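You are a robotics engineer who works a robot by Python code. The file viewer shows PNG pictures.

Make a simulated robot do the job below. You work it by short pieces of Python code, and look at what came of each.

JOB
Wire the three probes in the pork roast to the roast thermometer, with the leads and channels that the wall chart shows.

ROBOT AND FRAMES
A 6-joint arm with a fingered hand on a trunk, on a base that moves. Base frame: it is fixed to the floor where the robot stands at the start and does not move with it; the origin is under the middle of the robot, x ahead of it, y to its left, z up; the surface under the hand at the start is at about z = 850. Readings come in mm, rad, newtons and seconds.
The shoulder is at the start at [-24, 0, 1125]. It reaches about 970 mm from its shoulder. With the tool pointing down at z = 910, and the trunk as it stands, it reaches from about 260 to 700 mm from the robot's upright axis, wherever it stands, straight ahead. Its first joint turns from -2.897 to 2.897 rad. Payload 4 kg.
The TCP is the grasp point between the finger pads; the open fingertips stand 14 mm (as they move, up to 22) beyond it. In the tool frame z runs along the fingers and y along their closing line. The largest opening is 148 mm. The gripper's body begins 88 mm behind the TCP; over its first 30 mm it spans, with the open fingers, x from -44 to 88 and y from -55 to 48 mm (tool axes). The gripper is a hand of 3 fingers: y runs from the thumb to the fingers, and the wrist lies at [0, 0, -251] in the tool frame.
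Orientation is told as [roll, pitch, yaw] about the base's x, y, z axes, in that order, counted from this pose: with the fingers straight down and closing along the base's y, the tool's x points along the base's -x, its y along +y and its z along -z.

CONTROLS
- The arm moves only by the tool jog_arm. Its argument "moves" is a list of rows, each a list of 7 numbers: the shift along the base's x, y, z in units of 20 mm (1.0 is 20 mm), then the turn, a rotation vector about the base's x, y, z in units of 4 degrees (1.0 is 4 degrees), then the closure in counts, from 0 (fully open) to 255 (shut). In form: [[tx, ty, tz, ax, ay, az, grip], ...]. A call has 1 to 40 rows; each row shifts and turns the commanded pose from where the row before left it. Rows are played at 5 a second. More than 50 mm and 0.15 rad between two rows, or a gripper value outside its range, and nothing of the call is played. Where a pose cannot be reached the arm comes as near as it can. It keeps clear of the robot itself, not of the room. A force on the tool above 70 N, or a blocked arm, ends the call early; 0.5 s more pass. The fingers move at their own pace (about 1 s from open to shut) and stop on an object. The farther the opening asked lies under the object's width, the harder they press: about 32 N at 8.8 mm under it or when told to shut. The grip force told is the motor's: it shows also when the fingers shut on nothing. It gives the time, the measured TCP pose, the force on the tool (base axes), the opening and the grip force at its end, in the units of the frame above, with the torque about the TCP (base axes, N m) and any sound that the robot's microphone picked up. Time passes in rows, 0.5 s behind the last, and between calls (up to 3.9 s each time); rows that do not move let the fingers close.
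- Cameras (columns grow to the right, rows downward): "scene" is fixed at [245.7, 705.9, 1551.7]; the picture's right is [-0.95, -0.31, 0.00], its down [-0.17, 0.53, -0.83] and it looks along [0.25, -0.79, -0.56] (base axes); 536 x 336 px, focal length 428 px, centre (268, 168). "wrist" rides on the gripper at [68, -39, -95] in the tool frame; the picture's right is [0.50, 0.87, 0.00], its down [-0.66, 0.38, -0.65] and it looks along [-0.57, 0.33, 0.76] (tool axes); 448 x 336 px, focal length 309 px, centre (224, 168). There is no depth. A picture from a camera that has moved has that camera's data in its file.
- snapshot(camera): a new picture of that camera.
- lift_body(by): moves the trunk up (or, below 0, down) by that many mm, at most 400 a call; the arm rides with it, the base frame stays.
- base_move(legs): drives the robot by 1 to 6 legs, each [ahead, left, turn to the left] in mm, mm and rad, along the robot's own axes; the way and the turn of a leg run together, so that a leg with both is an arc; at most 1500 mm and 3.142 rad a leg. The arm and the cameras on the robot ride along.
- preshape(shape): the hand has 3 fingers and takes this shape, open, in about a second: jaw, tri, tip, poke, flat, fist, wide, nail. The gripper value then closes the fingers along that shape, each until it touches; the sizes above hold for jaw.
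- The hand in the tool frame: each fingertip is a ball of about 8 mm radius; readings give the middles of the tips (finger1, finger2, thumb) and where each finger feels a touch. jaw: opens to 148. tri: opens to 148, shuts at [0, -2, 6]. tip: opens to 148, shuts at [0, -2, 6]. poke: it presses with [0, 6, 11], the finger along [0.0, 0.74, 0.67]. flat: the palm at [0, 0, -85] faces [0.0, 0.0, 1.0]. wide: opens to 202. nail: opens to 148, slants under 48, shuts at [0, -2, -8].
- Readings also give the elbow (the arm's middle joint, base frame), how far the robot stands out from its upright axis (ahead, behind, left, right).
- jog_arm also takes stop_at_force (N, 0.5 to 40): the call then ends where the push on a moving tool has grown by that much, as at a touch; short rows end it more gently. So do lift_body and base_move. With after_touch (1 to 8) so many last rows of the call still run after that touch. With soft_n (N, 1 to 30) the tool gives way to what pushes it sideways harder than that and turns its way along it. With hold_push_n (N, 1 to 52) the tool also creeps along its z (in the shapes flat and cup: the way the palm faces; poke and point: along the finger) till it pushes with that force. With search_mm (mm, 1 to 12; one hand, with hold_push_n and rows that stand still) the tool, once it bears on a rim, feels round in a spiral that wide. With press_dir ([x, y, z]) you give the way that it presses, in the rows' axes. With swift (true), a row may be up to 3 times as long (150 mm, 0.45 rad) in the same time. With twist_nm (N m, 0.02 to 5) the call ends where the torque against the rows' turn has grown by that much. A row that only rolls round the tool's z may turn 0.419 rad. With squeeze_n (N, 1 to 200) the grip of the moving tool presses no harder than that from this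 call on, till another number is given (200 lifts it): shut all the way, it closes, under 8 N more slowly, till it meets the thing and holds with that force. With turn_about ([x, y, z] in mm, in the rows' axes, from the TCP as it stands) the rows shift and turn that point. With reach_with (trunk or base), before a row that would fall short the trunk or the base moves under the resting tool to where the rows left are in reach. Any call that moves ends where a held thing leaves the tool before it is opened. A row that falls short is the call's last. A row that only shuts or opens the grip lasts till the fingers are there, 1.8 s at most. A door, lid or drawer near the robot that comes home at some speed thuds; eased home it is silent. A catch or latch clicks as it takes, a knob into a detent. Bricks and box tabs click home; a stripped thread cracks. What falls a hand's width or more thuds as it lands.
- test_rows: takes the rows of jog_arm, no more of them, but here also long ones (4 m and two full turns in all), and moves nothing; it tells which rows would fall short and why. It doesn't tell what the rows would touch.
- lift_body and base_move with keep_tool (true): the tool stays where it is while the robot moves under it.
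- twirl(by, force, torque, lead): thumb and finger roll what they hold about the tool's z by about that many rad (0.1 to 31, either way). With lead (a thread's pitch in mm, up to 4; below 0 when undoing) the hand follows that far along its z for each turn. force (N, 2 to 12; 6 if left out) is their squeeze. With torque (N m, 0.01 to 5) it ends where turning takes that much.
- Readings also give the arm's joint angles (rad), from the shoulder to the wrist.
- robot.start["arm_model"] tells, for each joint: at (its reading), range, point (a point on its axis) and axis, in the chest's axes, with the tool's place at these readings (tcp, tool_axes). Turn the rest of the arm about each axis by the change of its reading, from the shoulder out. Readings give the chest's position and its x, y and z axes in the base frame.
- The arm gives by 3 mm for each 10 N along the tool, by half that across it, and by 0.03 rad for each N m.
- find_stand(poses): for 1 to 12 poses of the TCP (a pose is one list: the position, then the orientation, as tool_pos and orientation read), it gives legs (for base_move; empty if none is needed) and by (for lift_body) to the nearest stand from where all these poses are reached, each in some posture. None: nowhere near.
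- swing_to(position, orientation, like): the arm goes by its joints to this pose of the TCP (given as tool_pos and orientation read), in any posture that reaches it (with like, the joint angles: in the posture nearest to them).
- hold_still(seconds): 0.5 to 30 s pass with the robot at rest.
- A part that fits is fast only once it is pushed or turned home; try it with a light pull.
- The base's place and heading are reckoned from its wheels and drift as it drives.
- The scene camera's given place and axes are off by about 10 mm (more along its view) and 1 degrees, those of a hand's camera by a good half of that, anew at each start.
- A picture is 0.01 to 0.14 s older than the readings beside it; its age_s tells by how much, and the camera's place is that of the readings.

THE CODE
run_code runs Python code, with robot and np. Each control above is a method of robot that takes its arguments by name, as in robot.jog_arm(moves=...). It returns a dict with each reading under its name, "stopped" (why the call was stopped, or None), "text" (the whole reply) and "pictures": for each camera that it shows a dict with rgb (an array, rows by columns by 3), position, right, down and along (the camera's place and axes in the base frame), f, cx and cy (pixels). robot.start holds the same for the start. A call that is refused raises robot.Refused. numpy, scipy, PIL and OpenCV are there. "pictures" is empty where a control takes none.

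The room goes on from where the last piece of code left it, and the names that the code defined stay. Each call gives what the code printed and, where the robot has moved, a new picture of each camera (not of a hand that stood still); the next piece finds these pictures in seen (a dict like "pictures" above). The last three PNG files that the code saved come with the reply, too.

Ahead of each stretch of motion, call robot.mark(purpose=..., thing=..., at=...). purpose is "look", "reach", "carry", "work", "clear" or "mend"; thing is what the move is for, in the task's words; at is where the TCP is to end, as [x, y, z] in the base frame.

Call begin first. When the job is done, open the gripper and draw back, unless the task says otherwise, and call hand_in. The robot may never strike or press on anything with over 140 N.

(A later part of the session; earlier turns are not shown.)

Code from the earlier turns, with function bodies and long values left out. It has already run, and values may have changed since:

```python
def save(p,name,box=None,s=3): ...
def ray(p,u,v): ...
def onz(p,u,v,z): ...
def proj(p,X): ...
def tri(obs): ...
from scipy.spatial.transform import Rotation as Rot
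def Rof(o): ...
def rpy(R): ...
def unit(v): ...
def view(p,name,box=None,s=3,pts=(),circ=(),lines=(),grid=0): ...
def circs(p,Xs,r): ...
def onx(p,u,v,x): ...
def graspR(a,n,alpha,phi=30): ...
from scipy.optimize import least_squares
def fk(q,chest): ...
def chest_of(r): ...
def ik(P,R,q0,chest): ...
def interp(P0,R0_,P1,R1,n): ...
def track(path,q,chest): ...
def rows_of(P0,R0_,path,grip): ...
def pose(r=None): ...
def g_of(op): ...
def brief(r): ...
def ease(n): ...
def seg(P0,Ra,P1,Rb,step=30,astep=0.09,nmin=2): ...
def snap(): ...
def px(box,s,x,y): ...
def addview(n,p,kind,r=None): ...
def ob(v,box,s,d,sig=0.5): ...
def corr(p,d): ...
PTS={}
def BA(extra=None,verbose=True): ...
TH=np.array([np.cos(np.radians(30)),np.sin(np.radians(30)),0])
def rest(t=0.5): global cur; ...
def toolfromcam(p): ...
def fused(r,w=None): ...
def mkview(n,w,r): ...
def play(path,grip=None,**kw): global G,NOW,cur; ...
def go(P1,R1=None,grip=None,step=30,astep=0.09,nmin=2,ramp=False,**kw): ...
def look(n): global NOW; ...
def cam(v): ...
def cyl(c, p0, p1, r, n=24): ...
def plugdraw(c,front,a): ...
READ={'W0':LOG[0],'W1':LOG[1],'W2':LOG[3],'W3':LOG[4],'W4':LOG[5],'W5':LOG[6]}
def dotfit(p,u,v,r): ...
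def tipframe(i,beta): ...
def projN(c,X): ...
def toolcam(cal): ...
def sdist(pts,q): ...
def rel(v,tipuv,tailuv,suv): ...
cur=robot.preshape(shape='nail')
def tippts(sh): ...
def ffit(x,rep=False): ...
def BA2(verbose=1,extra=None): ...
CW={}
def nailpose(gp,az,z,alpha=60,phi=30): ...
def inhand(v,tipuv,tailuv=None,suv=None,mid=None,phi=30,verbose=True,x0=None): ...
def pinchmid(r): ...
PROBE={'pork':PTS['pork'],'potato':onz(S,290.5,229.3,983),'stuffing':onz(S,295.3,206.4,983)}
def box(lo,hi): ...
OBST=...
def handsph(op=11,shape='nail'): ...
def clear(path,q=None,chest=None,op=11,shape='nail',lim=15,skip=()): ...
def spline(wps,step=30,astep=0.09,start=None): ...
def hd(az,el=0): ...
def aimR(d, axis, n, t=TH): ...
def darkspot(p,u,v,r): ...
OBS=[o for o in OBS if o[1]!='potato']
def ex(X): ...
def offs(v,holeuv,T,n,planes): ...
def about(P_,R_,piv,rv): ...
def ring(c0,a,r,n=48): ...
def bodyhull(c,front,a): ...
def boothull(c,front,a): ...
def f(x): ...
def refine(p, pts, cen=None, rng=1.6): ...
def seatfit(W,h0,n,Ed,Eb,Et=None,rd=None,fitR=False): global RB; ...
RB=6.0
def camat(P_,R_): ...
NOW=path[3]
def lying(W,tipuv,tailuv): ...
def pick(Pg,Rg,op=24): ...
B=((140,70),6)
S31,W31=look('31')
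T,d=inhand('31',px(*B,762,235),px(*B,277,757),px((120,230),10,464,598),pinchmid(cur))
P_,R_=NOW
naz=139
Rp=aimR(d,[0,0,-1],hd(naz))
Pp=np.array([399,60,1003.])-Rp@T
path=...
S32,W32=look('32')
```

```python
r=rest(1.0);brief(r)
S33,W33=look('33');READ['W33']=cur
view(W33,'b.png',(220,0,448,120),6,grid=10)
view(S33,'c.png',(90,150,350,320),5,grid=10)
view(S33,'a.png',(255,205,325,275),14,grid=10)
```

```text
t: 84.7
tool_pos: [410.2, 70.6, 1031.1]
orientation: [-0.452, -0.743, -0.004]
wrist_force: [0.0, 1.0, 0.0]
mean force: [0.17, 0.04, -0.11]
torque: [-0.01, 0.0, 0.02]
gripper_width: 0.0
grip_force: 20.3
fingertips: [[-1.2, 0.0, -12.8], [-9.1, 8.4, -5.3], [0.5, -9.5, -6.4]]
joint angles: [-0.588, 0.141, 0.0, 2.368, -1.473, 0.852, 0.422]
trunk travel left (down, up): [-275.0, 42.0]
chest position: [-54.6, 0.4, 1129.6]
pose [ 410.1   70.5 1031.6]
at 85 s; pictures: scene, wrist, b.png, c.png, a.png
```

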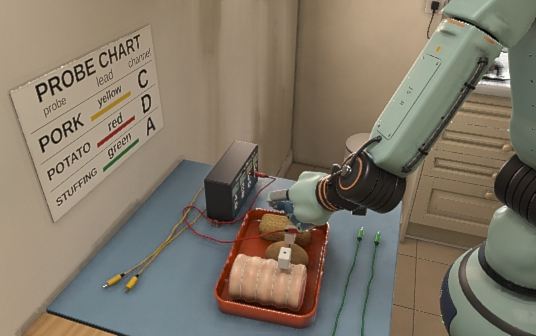

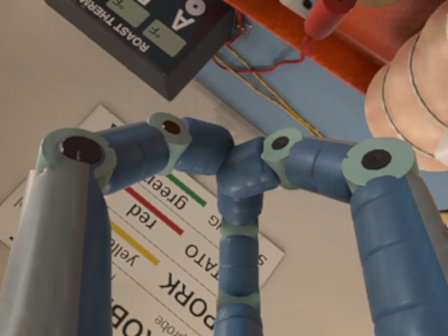

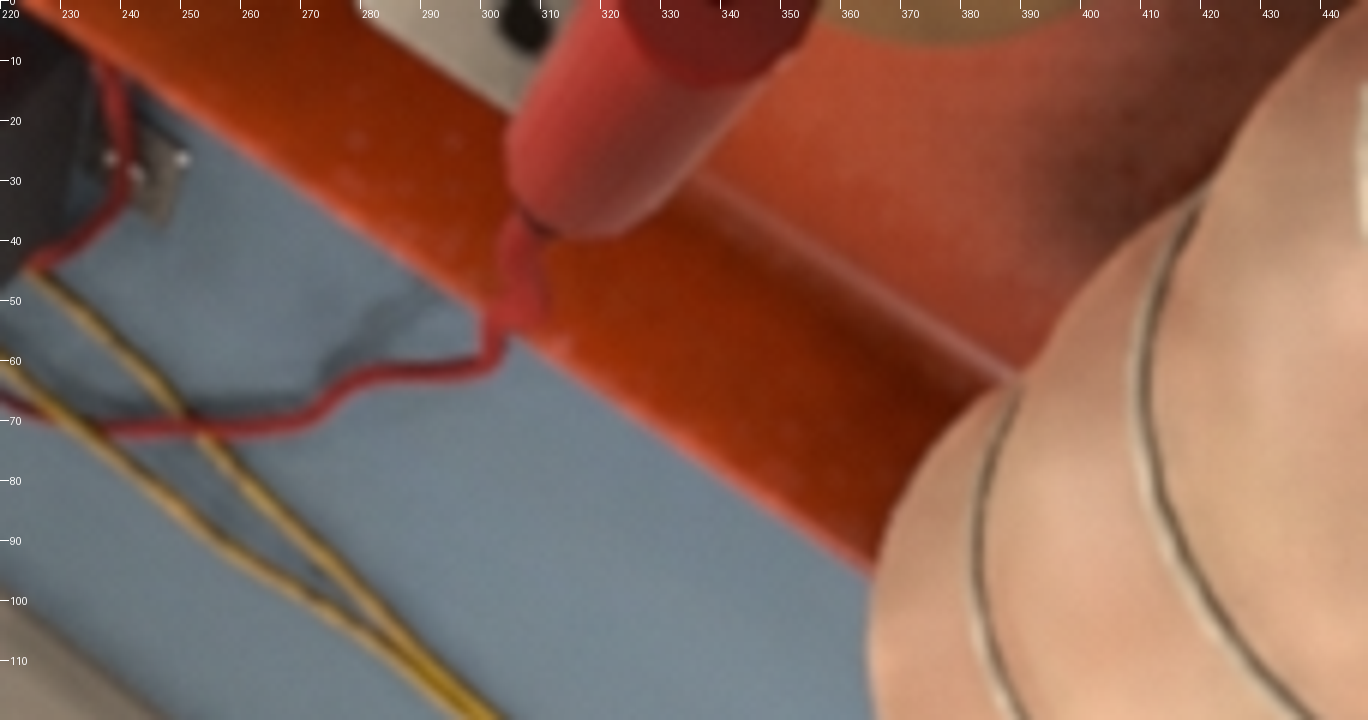

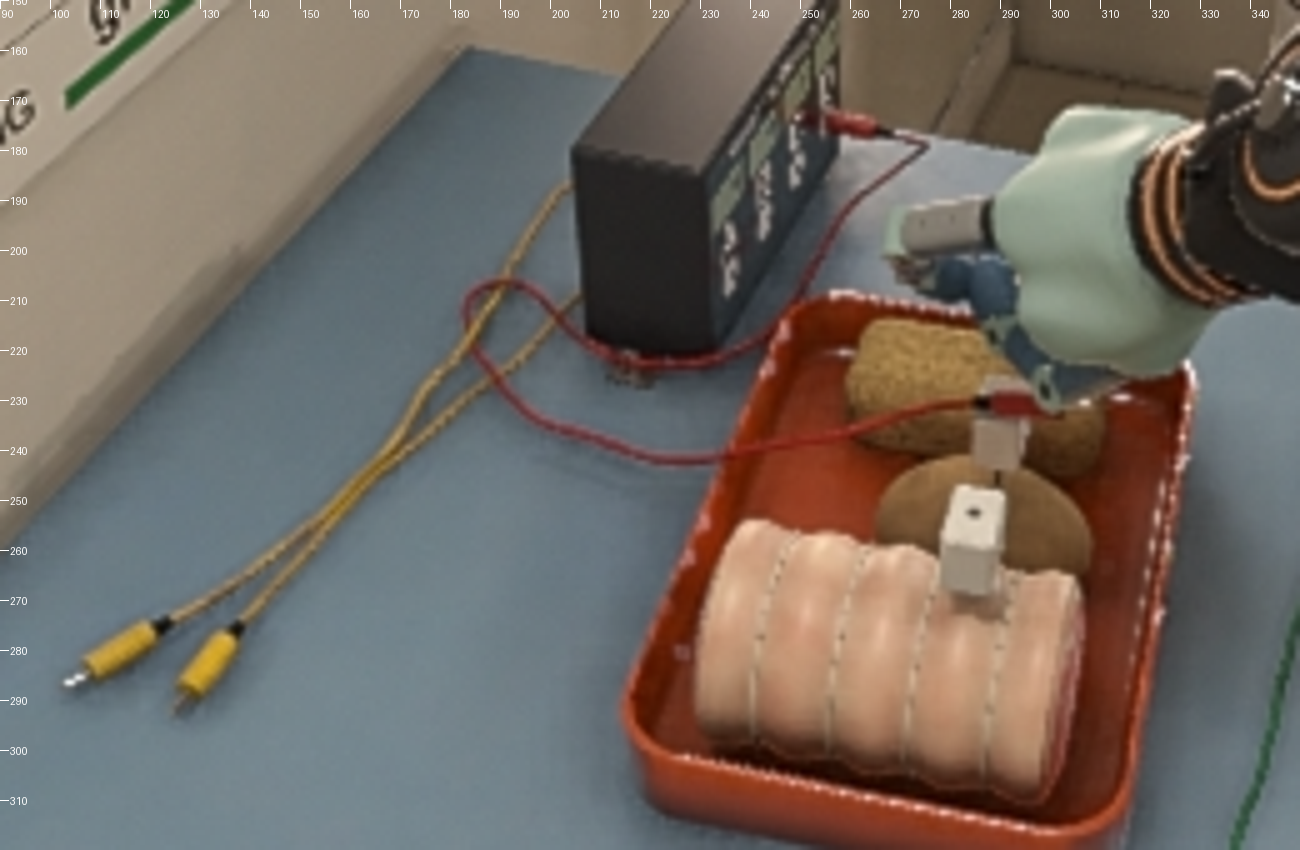

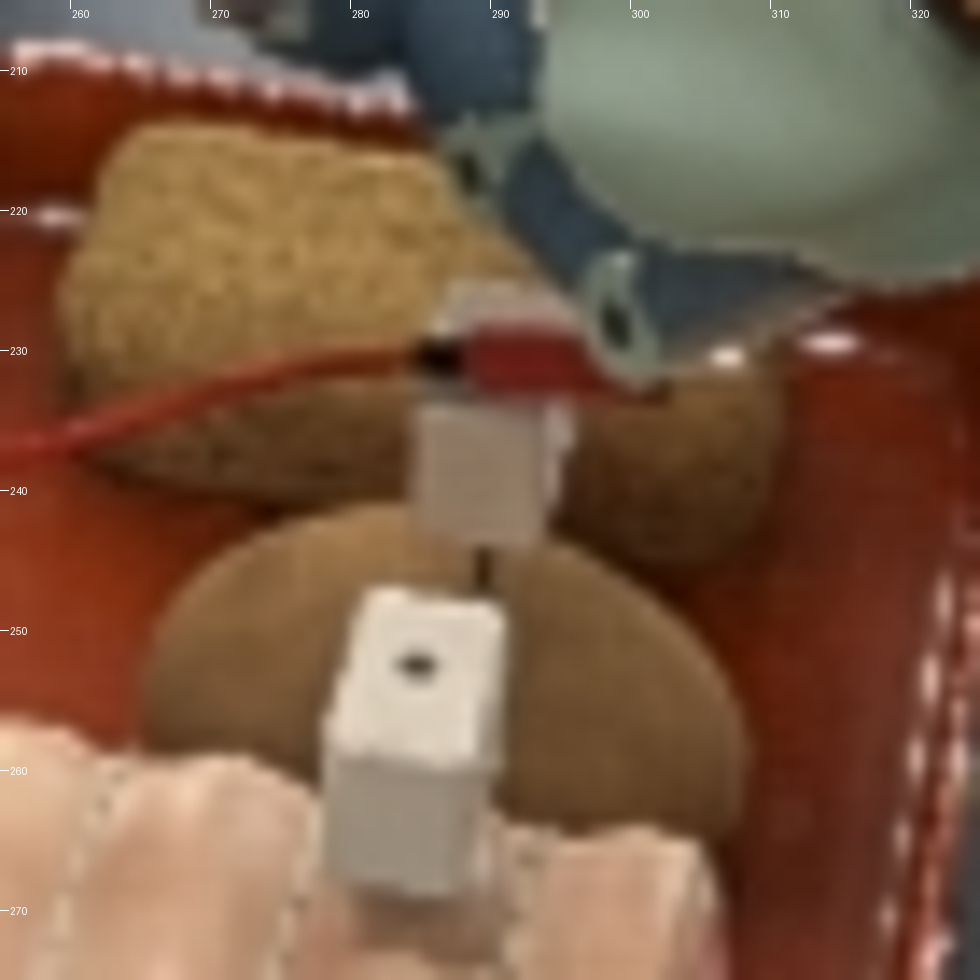

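```python
S=cam('S33');W=cam('W33');B=((220,0),6)
print('hole',tri([(W,*px(*B,530,22)),(cam('S1'),290.57,229.47)]))
tl=tri([(W,*px(*B,533,225)),(S,*px((255,205),14,418,355))]);print('tail',tl)
Eb=np.array([px(*B,*q) for q in [(575,10),(540,75),(507,140),(512,190),(560,233),(610,236),(660,210),(720,145),(790,65)]])
Ef=np.array([px(*B,*q) for q in [(628,10),(650,55),(700,83),(750,80),(800,45),(820,5)]])
Es=np.array([px((255,205),14,*q) for q in [(480,325),(520,326),(560,328),(480,395),(530,398),(580,400),(460,360)]])
def f(x):
    a=hd(x[3],x[4]);fr=x[:3]
    return np.r_[sdist(bodyhull(W,fr,a),Eb),sdist(projN(W,ring(fr,a,RB)),Ef),2*sdist(bodyhull(S,fr,a),Es),proj(W,fr-a*37.7)-px(*B,533,225),2*(proj(S,fr-a*37.7)-px((255,205),14,418,355))]
sol=least_squares(f,[380,60,965,180,0]);print(sol.x,sol.fun.round(1));fr=sol.x[:3];a=hd(*sol.x[3:])
view(W,'b.png',(260,0,400,80),8,grid=10,lines=plugdraw(W,fr,a))
view(S,'a.png',(270,215,315,255),20,grid=10,lines=plugdraw(S,fr,a))
print([onz(S,*px((95,175),1,u-95,v-175),855.5).round(1) for u,v in [(124,274.2),(102.7,286.8),(137.7,274.6),(124.6,292.5)]])
```

```text
hole (array([402.236,  53.059, 958.227]), [array([ 2.1, -1.1]), array([-0.1, -0.4])])
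tail (array([412.275,  62.33 , 962.164]), [array([ 4.4, -2. ]), array([-0.3, -1. ])])
[378.428  64.264 970.571 175.398  15.573] [ 1.5  0.7  0.2 -0.4 -1.3 -0.7  0.9  1.   0.6  0.1  0.6  0.5  0.1 -0.4
 -0.7 -2.8 -2.6 -2.5  0.8  0.8  0.6 -2.3  2.9 -2.7 -2.6 -1.8]
[array([723.8, 194.2, 855.5]), array([745.2, 237.6, 855.5]), array([695.9, 185.7, 855.5]), array([694.5, 235.7, 855.5])]
at 85 s; pictures: b.png, a.png
```

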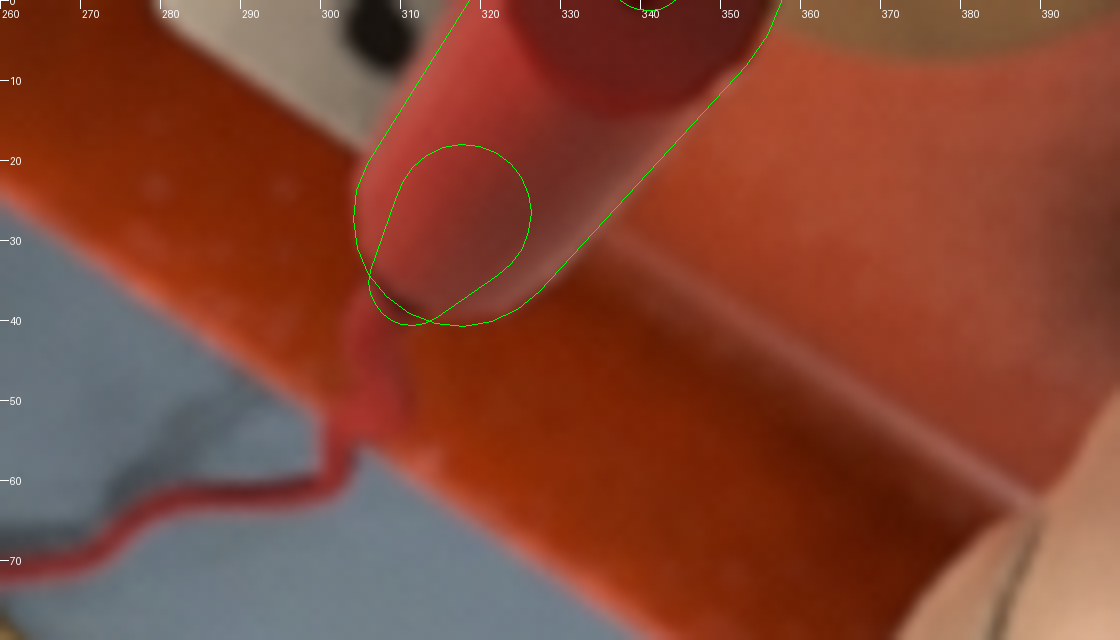

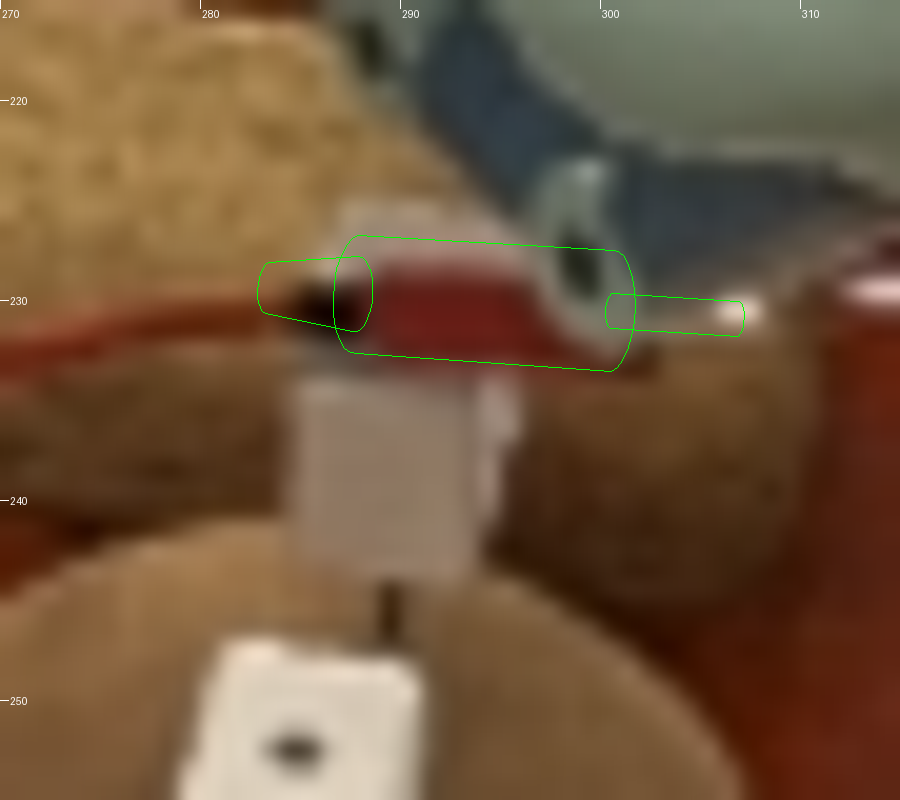

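```python
PROBE['potato']=np.array([402.2,53.1,958.5]);OBST['p_potato']=box(PROBE['potato']-[11,16,30],PROBE['potato']+[11,16,0])
tailp=np.array([413.5,62.5,962.]);ap=hd(176,13)
P_,R_=NOW
for th in (33,38,43):
    Rg=graspR(hd(176),(0,0,1),90-th);gp=tailp+ap*17.5
    Pg=gp+[0,0,-1.0]-Rg@(-7.8*TH+[0,0,-2.5])
    Ph=Pg+[6,0,32]
    Rm=Rot.from_matrix([R_,Rg]).mean().as_matrix()
    path=spline([(np.array([405,66,1035.]),Rm),(Ph,Rg)],step=25,astep=0.11)
    print(th,Pg,len(path));Q=clear(path+[(Pg,Rg)],op=26,lim=30)
    print(robot.test_rows(moves=rows_of(P_,R_,path+[(Pg,Rg)],200))['text'].split('\n')[0])
```

```text
33 [388.606  64.241 967.088] 18
clearance {'pork': (15.9, 'f1k1', 18), 'p_pork': (24.1, 'f1k1', 18), 'p_potato': (-0.4, 'f2k0.5', 18)}
ik err 0.0 max dq [0.04 0.05 0.   0.06 0.19 0.09 0.25] q end [-0.1   0.58  0.    1.61  0.08  1.39 -1.96] min|q6| 0.64 q5 -1.42 0.08
every row is in reach
38 [388.823  64.226 967.769] 19
clearance {'pork': (14.4, 'f1k1', 19), 'p_pork': (24.2, 'f1k1', 19), 'p_potato': (-1.4, 'f2k0.5', 19)}
ik err 0.0 max dq [0.04 0.06 0.   0.06 0.19 0.09 0.25] q end [-0.09  0.64  0.    1.53  0.09  1.49 -1.96] min|q6| 0.64 q5 -1.42 0.09
every row is in reach
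43 [389.099  64.206 968.428] 20
clearance {'pork': (13.0, 'f1k1', 20), 'p_pork': (24.2, 'f1k1', 20), 'p_potato': (-2.4, 'f2k0.5', 20)}
ik err 0.0 max dq [0.04 0.06 0.   0.07 0.18 0.09 0.24] q end [-0.09  0.7   0.    1.46  0.1   1.6  -1.97] min|q6| 0.65 q5 -1.42 0.1
every row is in reach
at 85 s; pictures: scene, wrist
```

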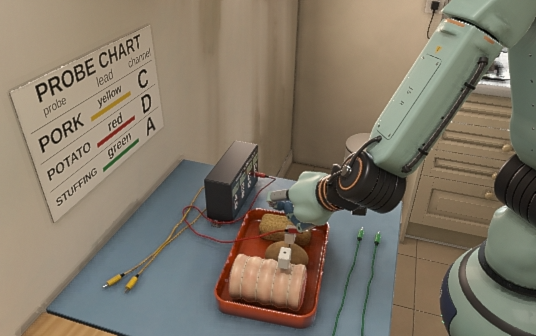

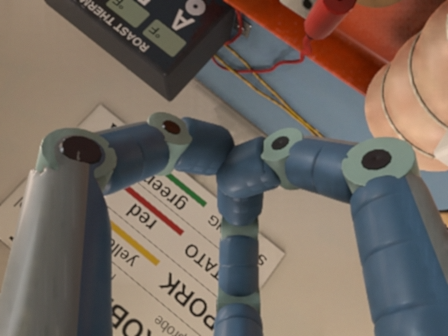

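```python
a=hd(176);right=np.cross(a,[0,0,1]);n=np.array([0,0,1.])*np.cos(np.radians(8))+right*np.sin(np.radians(8))
Rg=graspR(a,n,47);gp=tailp+ap*17.5
Pg=gp+[0,0,-1.0]-Rg@(-7.8*TH+[0,0,-2.5])
robot.mark(purpose='mend',thing='red lead, second plug, lying on the potato probe',at=list(Pg))
Ph=Pg+[10,0,27]
Rm=Rot.from_matrix([R_,Rg]).mean().as_matrix()
path=spline([(np.array([405,66,1035.]),Rm),(Ph,Rg)],step=25,astep=0.11);Q=clear(path,op=28,lim=30)
r=play(path,g_of(28))
S34,W34=look('34');READ['W34']=cur
view(W34,'b.png',(100,40,340,240),5,grid=10,lines=plugdraw(W34,fr,hd(175.4,15.6)))
view(S34,'a.png',(255,190,335,270),12,grid=10)
```

```text
clearance {'p_potato': (26.1, 'f1k0', 18)}
ik err 0.0 max dq [0.04 0.06 0.   0.07 0.18 0.1  0.23] q end [-0.13  0.69  0.    1.38  0.02  1.69 -1.84] min|q6| 0.69 q5 -1.41 0.02
t: 88.7
tool_pos: [400.1, 65.3, 995.4]
orientation: [0.291, 0.716, 0.509]
wrist_force: [0.4, -0.3, 0.8]
torque: [0.02, 0.03, -0.04]
gripper_width: 27.2
grip_force: 0.0
fingertips: [[18.7, 11.1, -7.9], [-18.6, 10.7, -7.9], [-0.3, -23.2, -7.5]]
joint angles: [-0.134, 0.696, 0.0, 1.377, 0.023, 1.698, -1.836]
joints allow a turn about the tool's z of: [4.712, -1.047]
trunk travel left (down, up): [-275.0, 42.0]
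chest position: [-54.3, 0.5, 1129.6]
log 39 fused [400.1  65.4 995.4] aim [399.1  64.7 995.4]
pose [400.   65.4 994.9]
at 89 s; pictures: scene, wrist, b.png, a.png
```

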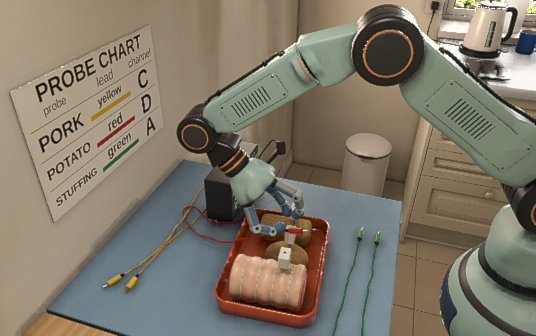

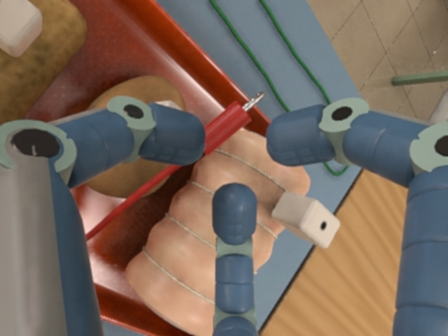

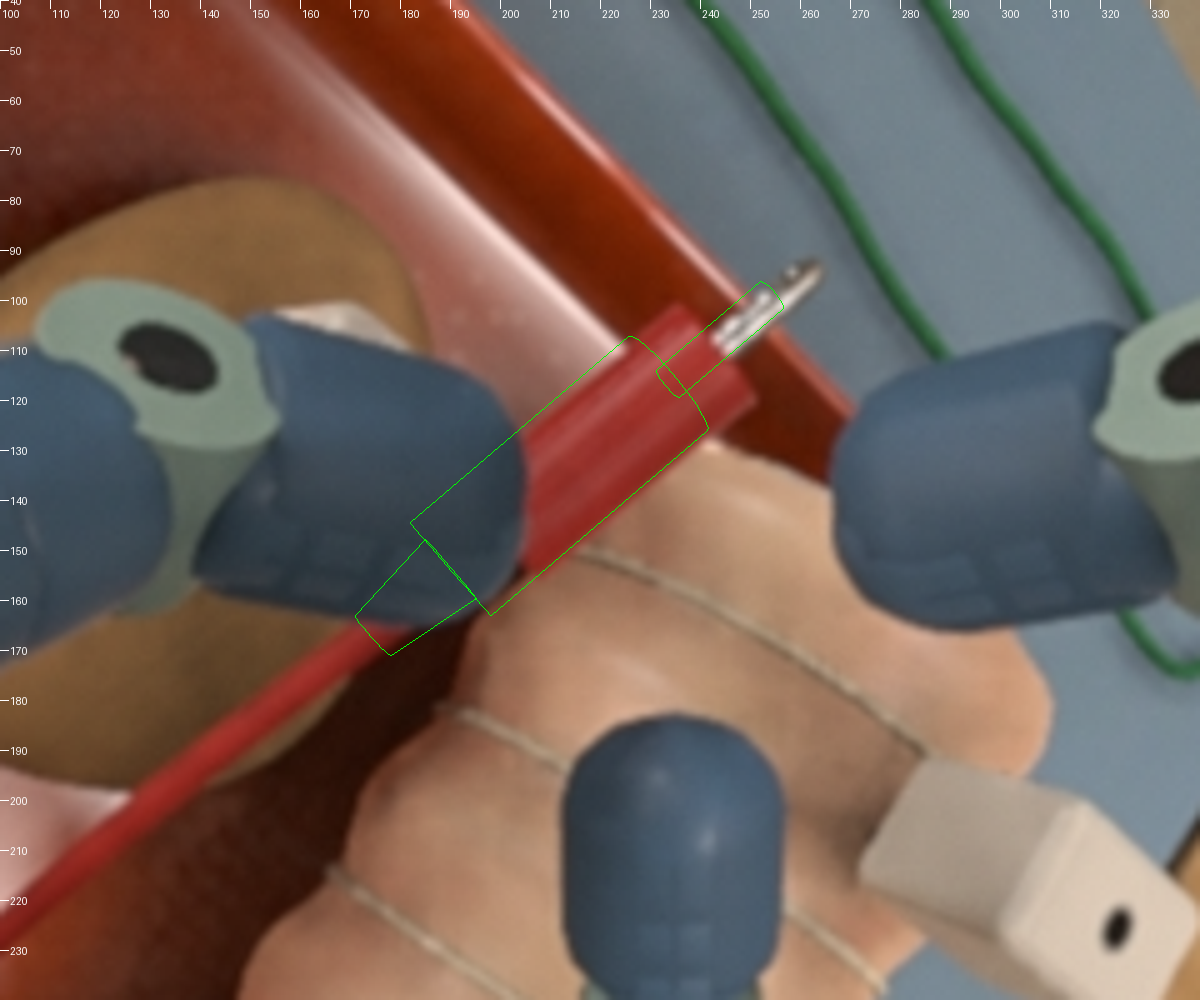

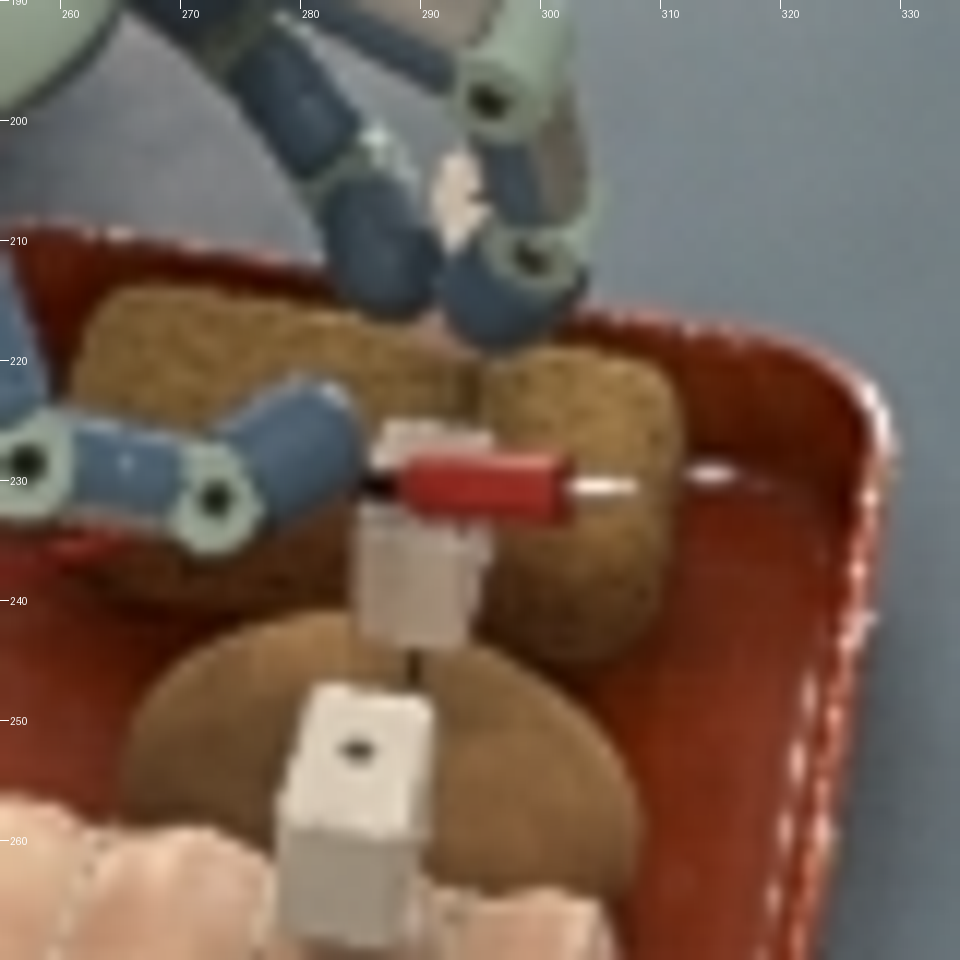

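```python
OBS.append(('W34','pork',*darkspot(W34,323.4,225.8,6),0.4))
OBS.append(('W33','potato',*px((220,0),6,530,22),0.8));OBS.append(('S1','potato',290.57,229.47,0.3))
OBS.append(('W34','pT',*px((100,40),5,815,267),0.5));OBS.append(('S34','pT',*px((255,190),12,638,486),0.4))
OBS.append(('W18','sD',268.08,108.53,0.4));OBS.append(('W17','sD',268.04,102.47,0.4));OBS.append(('W21','sC',180.43,39.74,0.4))
ex2=lambda X:np.r_[ex(X),(X['sD'][0]-573.2)/0.8]
BA2(verbose=('s','p'),extra=ex2)
Wa=CW['W33'];Wb=CW['W34'];S=cam('S34')
Eb2=refine(Wb,[px((100,40),5,*q) for q in [(535,430),(600,372),(660,315),(678,305),(715,345),(753,398),(700,440),(620,505),(540,565)]])
Es=np.array([px((255,190),12,*q) for q in [(420,456),(480,455),(540,455),(570,475),(560,520),(490,520),(430,518),(395,487)]])
def f(x):
    a=hd(x[3],x[4]);fr=x[:3]
    return np.r_[0.5*sdist(bodyhull(Wa,fr,a),Eb),0.5*sdist(projN(Wa,ring(fr,a,RB)),Ef),2*sdist(bodyhull(S,fr,a),Es),sdist(bodyhull(Wb,fr,a),Eb2),proj(Wb,fr+a*12.8)-px((100,40),5,815,267),2*(proj(S,fr+a*12.8)-px((255,190),12,638,486))]
sol=least_squares(f,[380,60,965,180,10]);print(sol.x,sol.fun.round(1));fr=sol.x[:3];ap=hd(*sol.x[3:]);print('rear',fr-ap*28)
view(Wb,'b.png',(160,80,280,180),8,grid=10,lines=plugdraw(Wb,fr,ap))
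view(S,'a.png',(270,215,315,255),20,grid=10,lines=plugdraw(S,fr,ap))
```

```text
cost 13.2 w [-3.964  1.328 -3.87  -0.011 -0.008 -0.002] s [-0.549  0.709  3.12   0.011  0.004 -0.018]
pT [362.7  66.2 977.9] [0.7 0.8 1. ]
pork [387.5 146.2 983.9] [0.5 0.7 0.7]
potato [401.8  53.5 959.2] [0.9 1.1 1.2]
sA [572.  -65.6 887.1] [1.  0.8 1. ]
sC [ 572.6 -162.5  887. ] [0.8 1.  1. ]
sD [ 572.9 -211.   887.1] [0.7 1.1 1. ]
stuffing [415.2 -34.4 949.2] [0.6 0.7 1.4]
[374.945  65.34  973.647 175.982  18.41 ] [ 0.8  0.6  0.8  0.7  0.1 -0.2 -0.   0.1 -0.  -0.4 -0.2 -0.2 -0.3 -0.5
 -0.7 -1.4 -1.1 -1.  -1.5 -0.3 -0.1 -0.2  0.5 -0.9 -0.9  0.1  0.1 -0.4
  0.8  0.  -0.2 -0.6 -0.4  0.2 -0.3  0.2]
rear [401.447  63.478 964.804]
at 89 s; pictures: b.png, a.png
```

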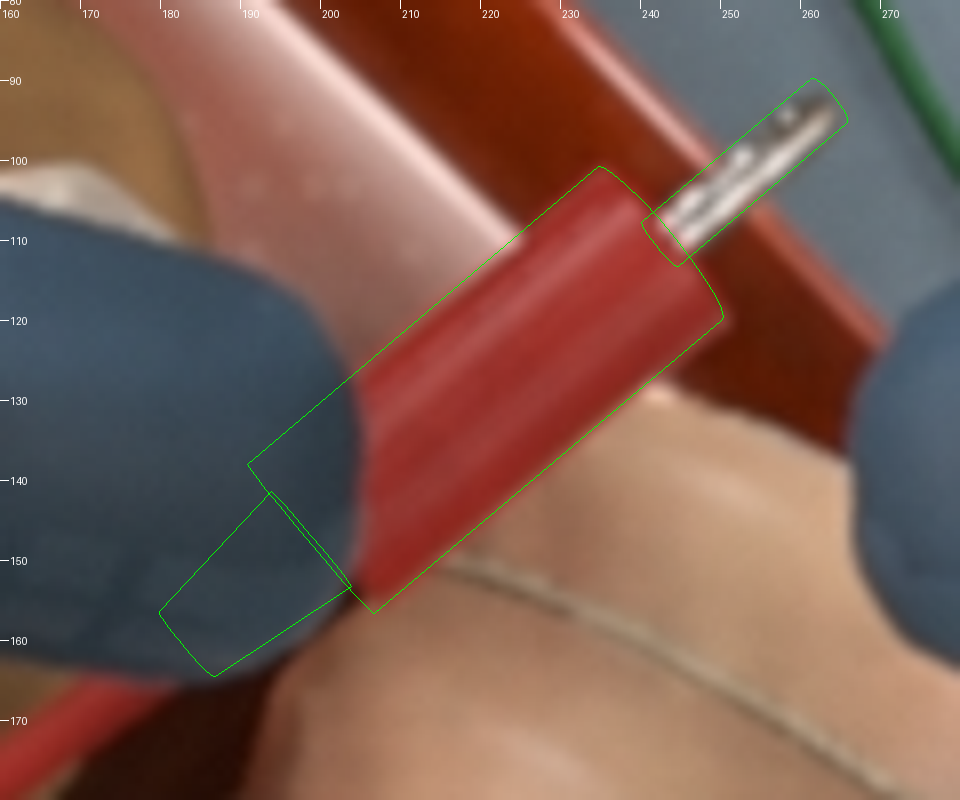

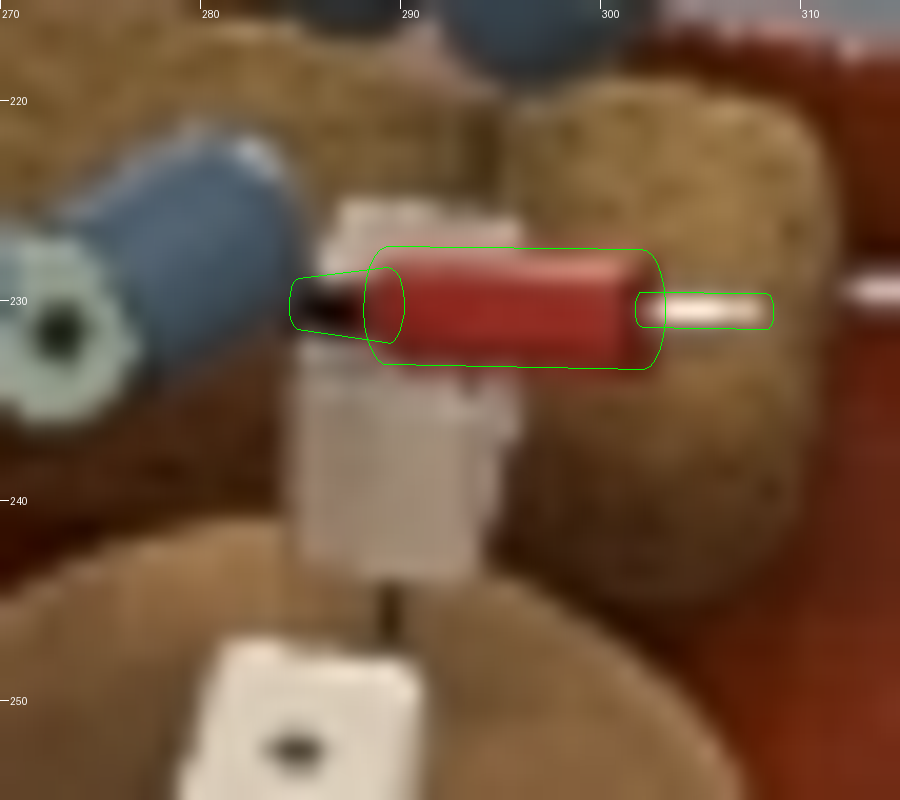

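```python
PROBE['potato']=PTS['potato'].copy();PROBE['pork']=PTS['pork'].copy();PROBE['stuffing']=PTS['stuffing'].copy()
for k,p in PROBE.items(): OBST['p_'+k]=box(p-[11,16,30],p+[11,16,0])
gp=fr-ap*20
right=np.cross(hd(176),[0,0,1]);n0=np.cross(right,ap);n=n0*np.cos(np.radians(8))+right*np.sin(np.radians(8))
Rg=graspR(ap,n,53)
Pg=gp-Rg@(-5.8*TH+[0,0,-5.]);print(gp,Pg)
P_,R_=NOW
Pa=Pg+[1,0,11]
path=seg(P_,R_,Pa,Rg,step=8,astep=0.06)+interp(Pa,Rg,Pg-[0,0,1.5],Rg,6)
Q=clear(path,op=27,lim=30)
r=play(path,g_of(27),stop_at_force=1.5)
S35,W35=look('35');READ['W35']=cur
view(W35,'b.png',(140,60,340,240),5,grid=10,lines=plugdraw(W35,fr,ap))
view(S35,'a.png',(255,190,335,270),12,grid=10)
P_,R_=NOW;print('plug point in tool',R_.T@(gp-P_))
```

```text
[393.875  64.01  967.331] [386.481  64.459 969.272]
clearance {'pork': (2.7, 'f1k1', 10), 'potato': (28.0, 'f1k1', 10), 'p_pork': (23.1, 'f1k1', 10), 'p_potato': (-4.3, 'f2k0.5', 10)}
ik err 0.0 max dq [0.   0.03 0.   0.03 0.   0.04 0.01] q end [-0.12  0.85  0.    1.28  0.04  1.85 -1.88] min|q6| 1.72 q5 0.03 0.04
t: 91.5
tool_pos: [387.2, 63.3, 971.5]
orientation: [0.474, 0.883, 0.651]
wrist_force: [-0.4, -0.7, 0.6]
torque: [-0.05, 0.02, 0.02]
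gripper_width: 27.1
grip_force: 0.1
fingertips: [[18.7, 11.1, -7.9], [-18.6, 10.7, -7.9], [-0.1, -20.9, -7.7]]
touch: [-, -, [-6.2, -30.3, -4.5]]
joint angles: [-0.124, 0.846, 0.0, 1.285, 0.042, 1.85, -1.871]
joints allow a turn about the tool's z of: [4.887, -1.047]
trunk travel left (down, up): [-275.0, 42.0]
chest position: [-54.6, 0.3, 1129.6]
stopped in row 11: the force on the tool changed by as much as was asked; the commanded pose now lies on the row's line, as far along as the tool got
log 40 fused [386.5  63.6 971.3] aim [386.5  64.5 967.8]
pose [386.3  63.6 970.6]
plug point in tool [-6.532 -2.535 -4.413]
at 92 s; pictures: scene, wrist, b.png, a.png
```

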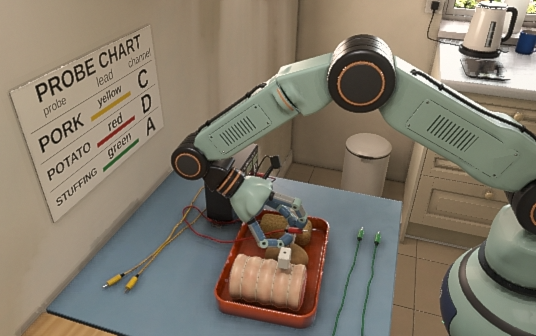

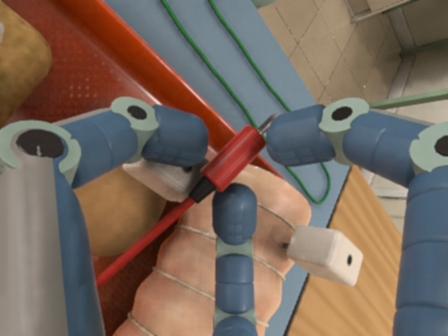

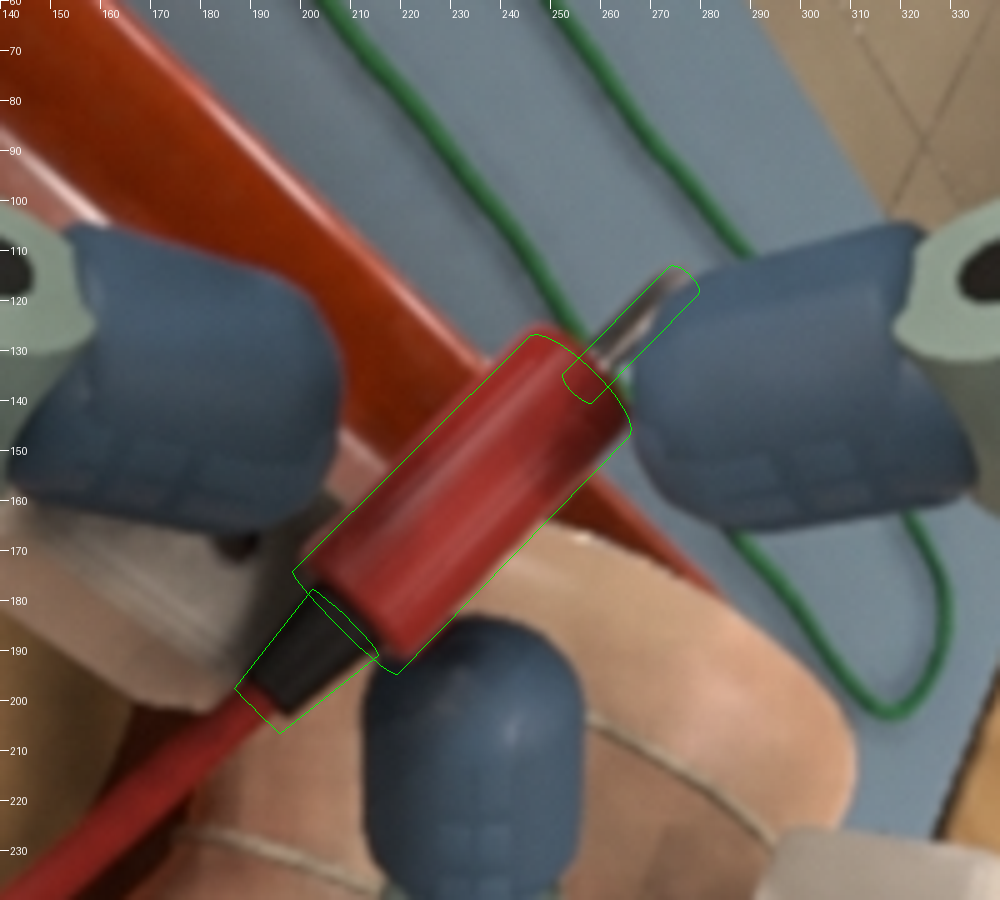

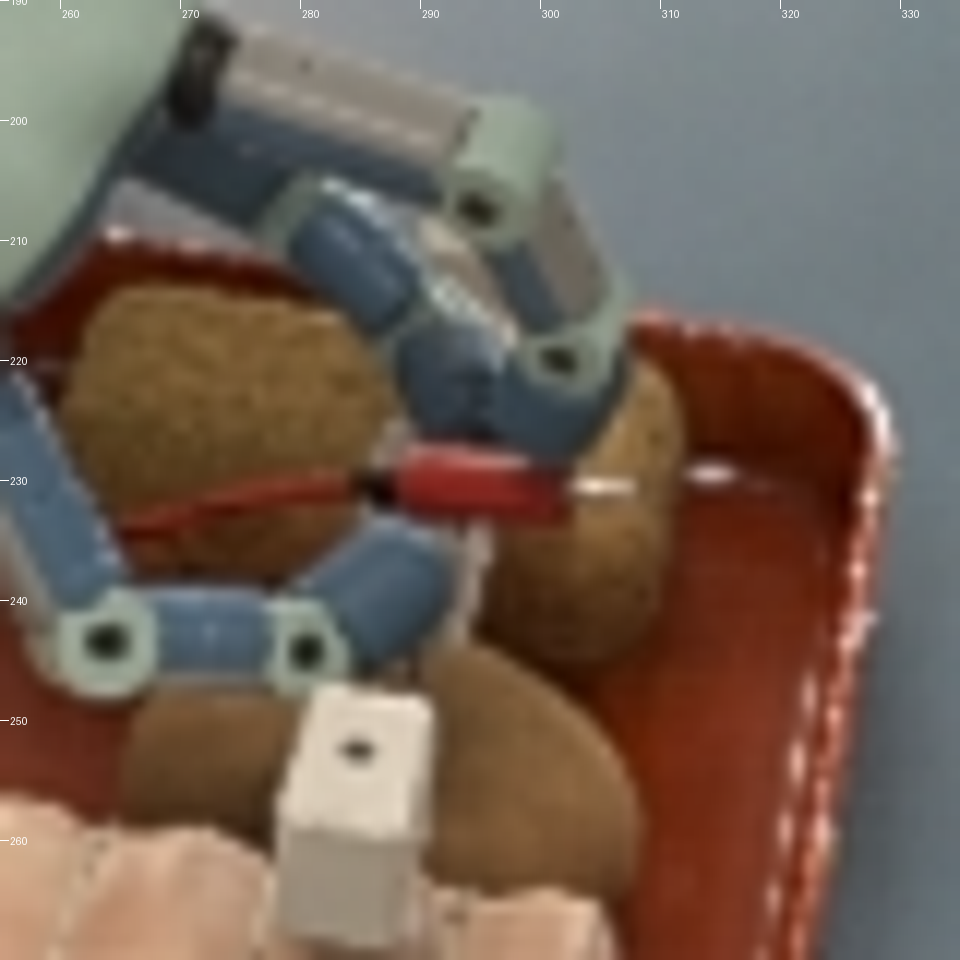

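```python
P_,R_=NOW
path=[(P_+[-0.5*k/3,0.5*k/3,-1.2*k/3],R_) for k in (1,2,3)];path+=[path[-1]]*5
r=play(path,255,squeeze_n=6)
S36,W36=look('36');READ['W36']=cur
view(W36,'b.png',(140,60,340,240),5,grid=10)
view(S36,'a.png',(255,190,335,270),12,grid=10)
```

```text
t: 94.7
tool_pos: [386.2, 65.8, 969.6]
orientation: [0.478, 0.883, 0.652]
wrist_force: [-0.4, 0.0, 0.5]
mean force: [0.16, -0.08, 0.21]
torque: [0.02, 0.02, -0.02]
gripper_width: 9.1
grip_force: 4.1
fingertips: [[4.9, 3.1, -10.3], [-10.8, 7.4, -7.2], [-0.4, -15.0, -8.2]]
touch: [[0.9, -0.3, -1.8], [-8.8, 0.9, -2.5], [-5.9, -9.9, -3.4]]
joint angles: [-0.126, 0.846, 0.0, 1.286, 0.044, 1.848, -1.869]
joints allow a turn about the tool's z of: [4.887, -1.047]
trunk travel left (down, up): [-275.0, 42.0]
chest position: [-54.6, 0.4, 1129.6]
log 41 fused [385.8  65.6 970.1] aim [385.8  64.1 969.4]
pose [385.7  65.8 970.1]
at 95 s; pictures: scene, wrist, b.png, a.png
```

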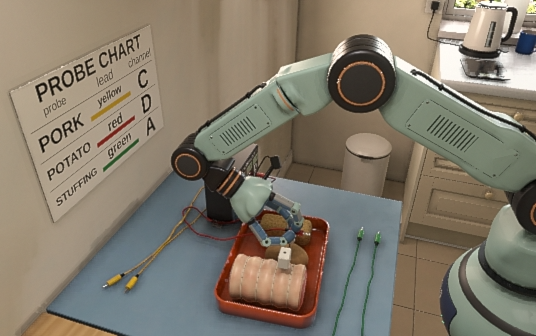

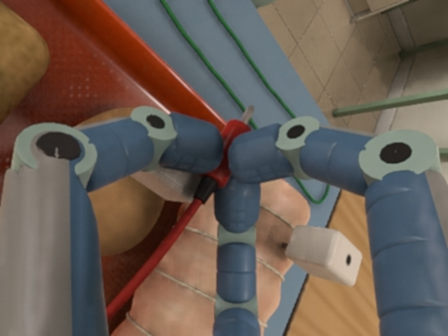

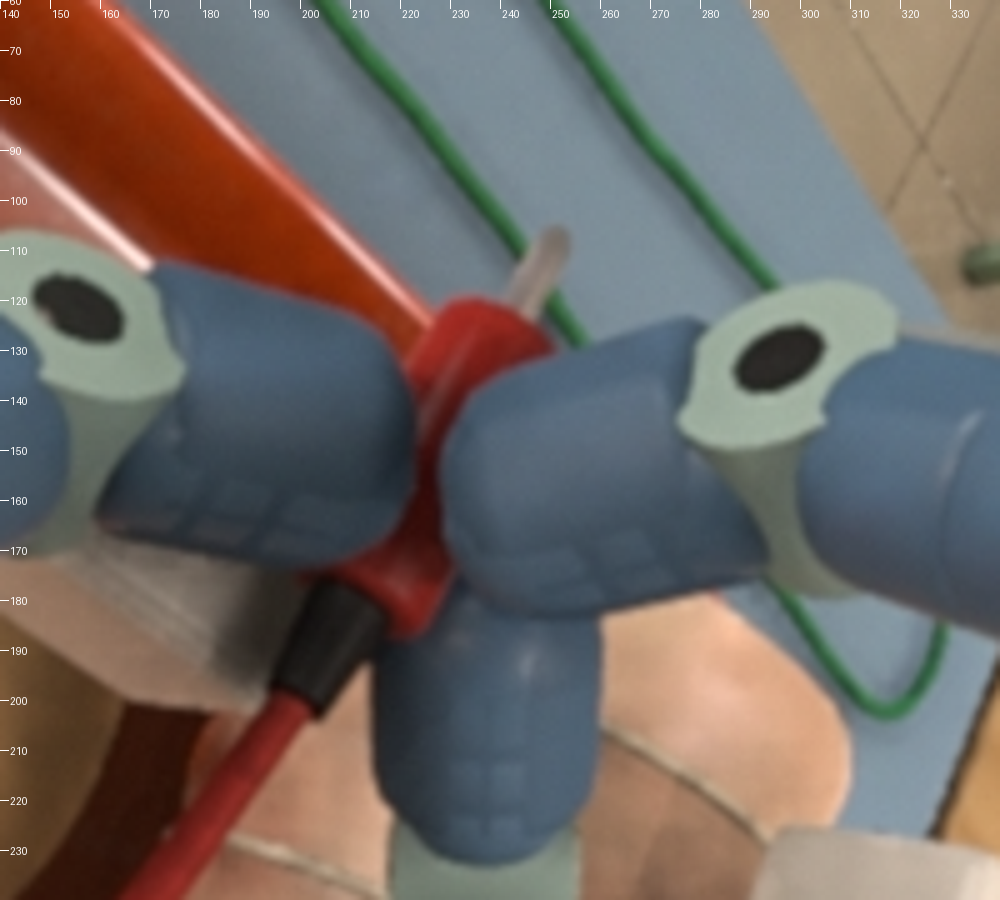

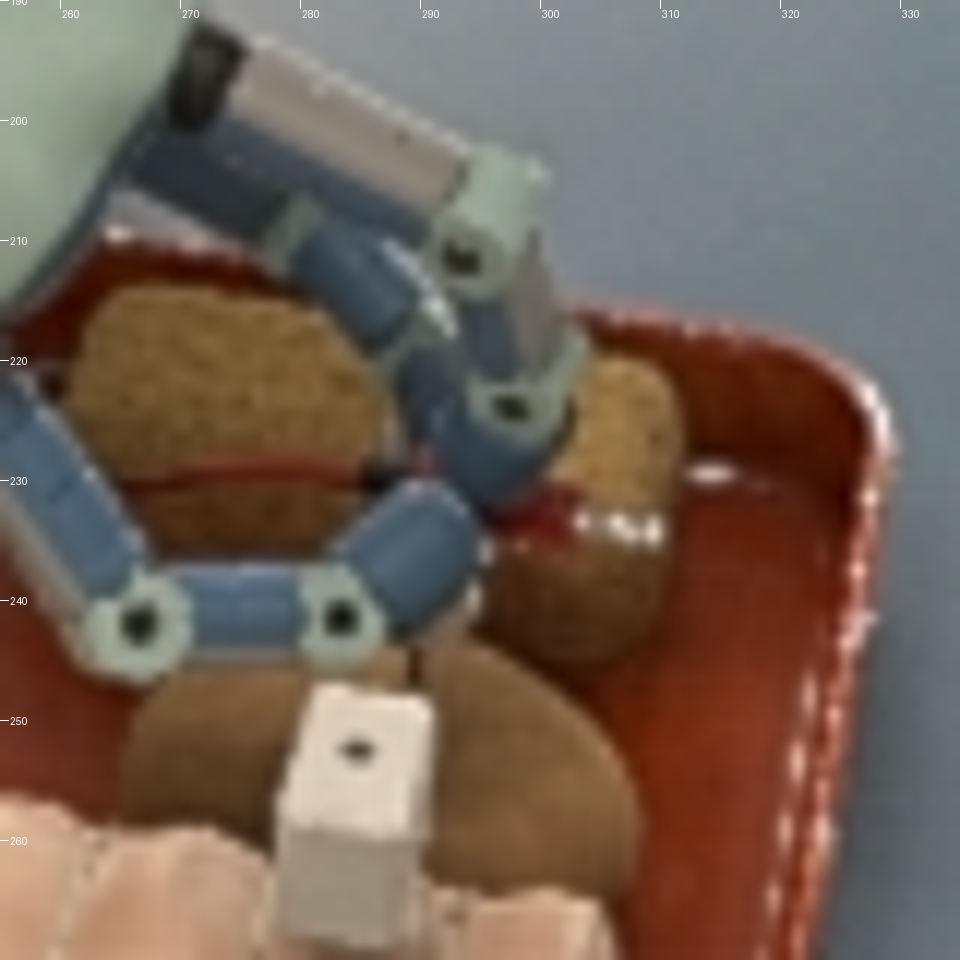

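```python
B=((140,60),5)
T,d=inhand('36',px(*B,558,230),px(*B,297,703),px((255,190),12,662,532),pinchmid(cur))
P_,R_=NOW
r=play([(P_+[0,0,z],R_) for z in (1,2,3,3,3,3)],255,squeeze_n=14)
S37,W37=look('37');READ['W37']=cur
view(W37,'b.png',(140,60,340,240),5,grid=10)
view(S37,'a.png',(255,190,335,270),12,grid=10)
```

```text
tip [11.   2.4 25.7] dir [0.524 0.2   0.828] alpha 33.8 yaw -5.1 res [ 0.1 -0.2  0.  -0.1  0.2  0.1  0.6 -0.2  0.1  0.1]
pinch to front 21.8
t: 96.0
tool_pos: [386.6, 64.0, 971.5]
orientation: [0.478, 0.883, 0.652]
wrist_force: [0.4, -0.3, -0.4]
mean force: [-0.14, -0.46, -0.1]
torque: [-0.02, -0.01, -0.03]
gripper_width: 8.1
grip_force: 9.8
fingertips: [[3.7, 2.2, -11.6], [-10.8, 7.4, -7.2], [-0.4, -15.0, -8.2]]
touch: [[-1.7, -0.5, -3.8], [-8.8, 0.9, -0.9], [-5.3, -9.9, -2.1]]
joint angles: [-0.124, 0.845, 0.0, 1.285, 0.042, 1.852, -1.871]
joints allow a turn about the tool's z of: [4.887, -1.047]
trunk travel left (down, up): [-275.0, 42.0]
chest position: [-54.5, 0.4, 1129.6]
log 42 fused [386.1  64.  971.7] aim [385.7  65.8 973.1]
pose [386.   63.4 971.4]
at 96 s; pictures: scene, wrist, b.png, a.png
```

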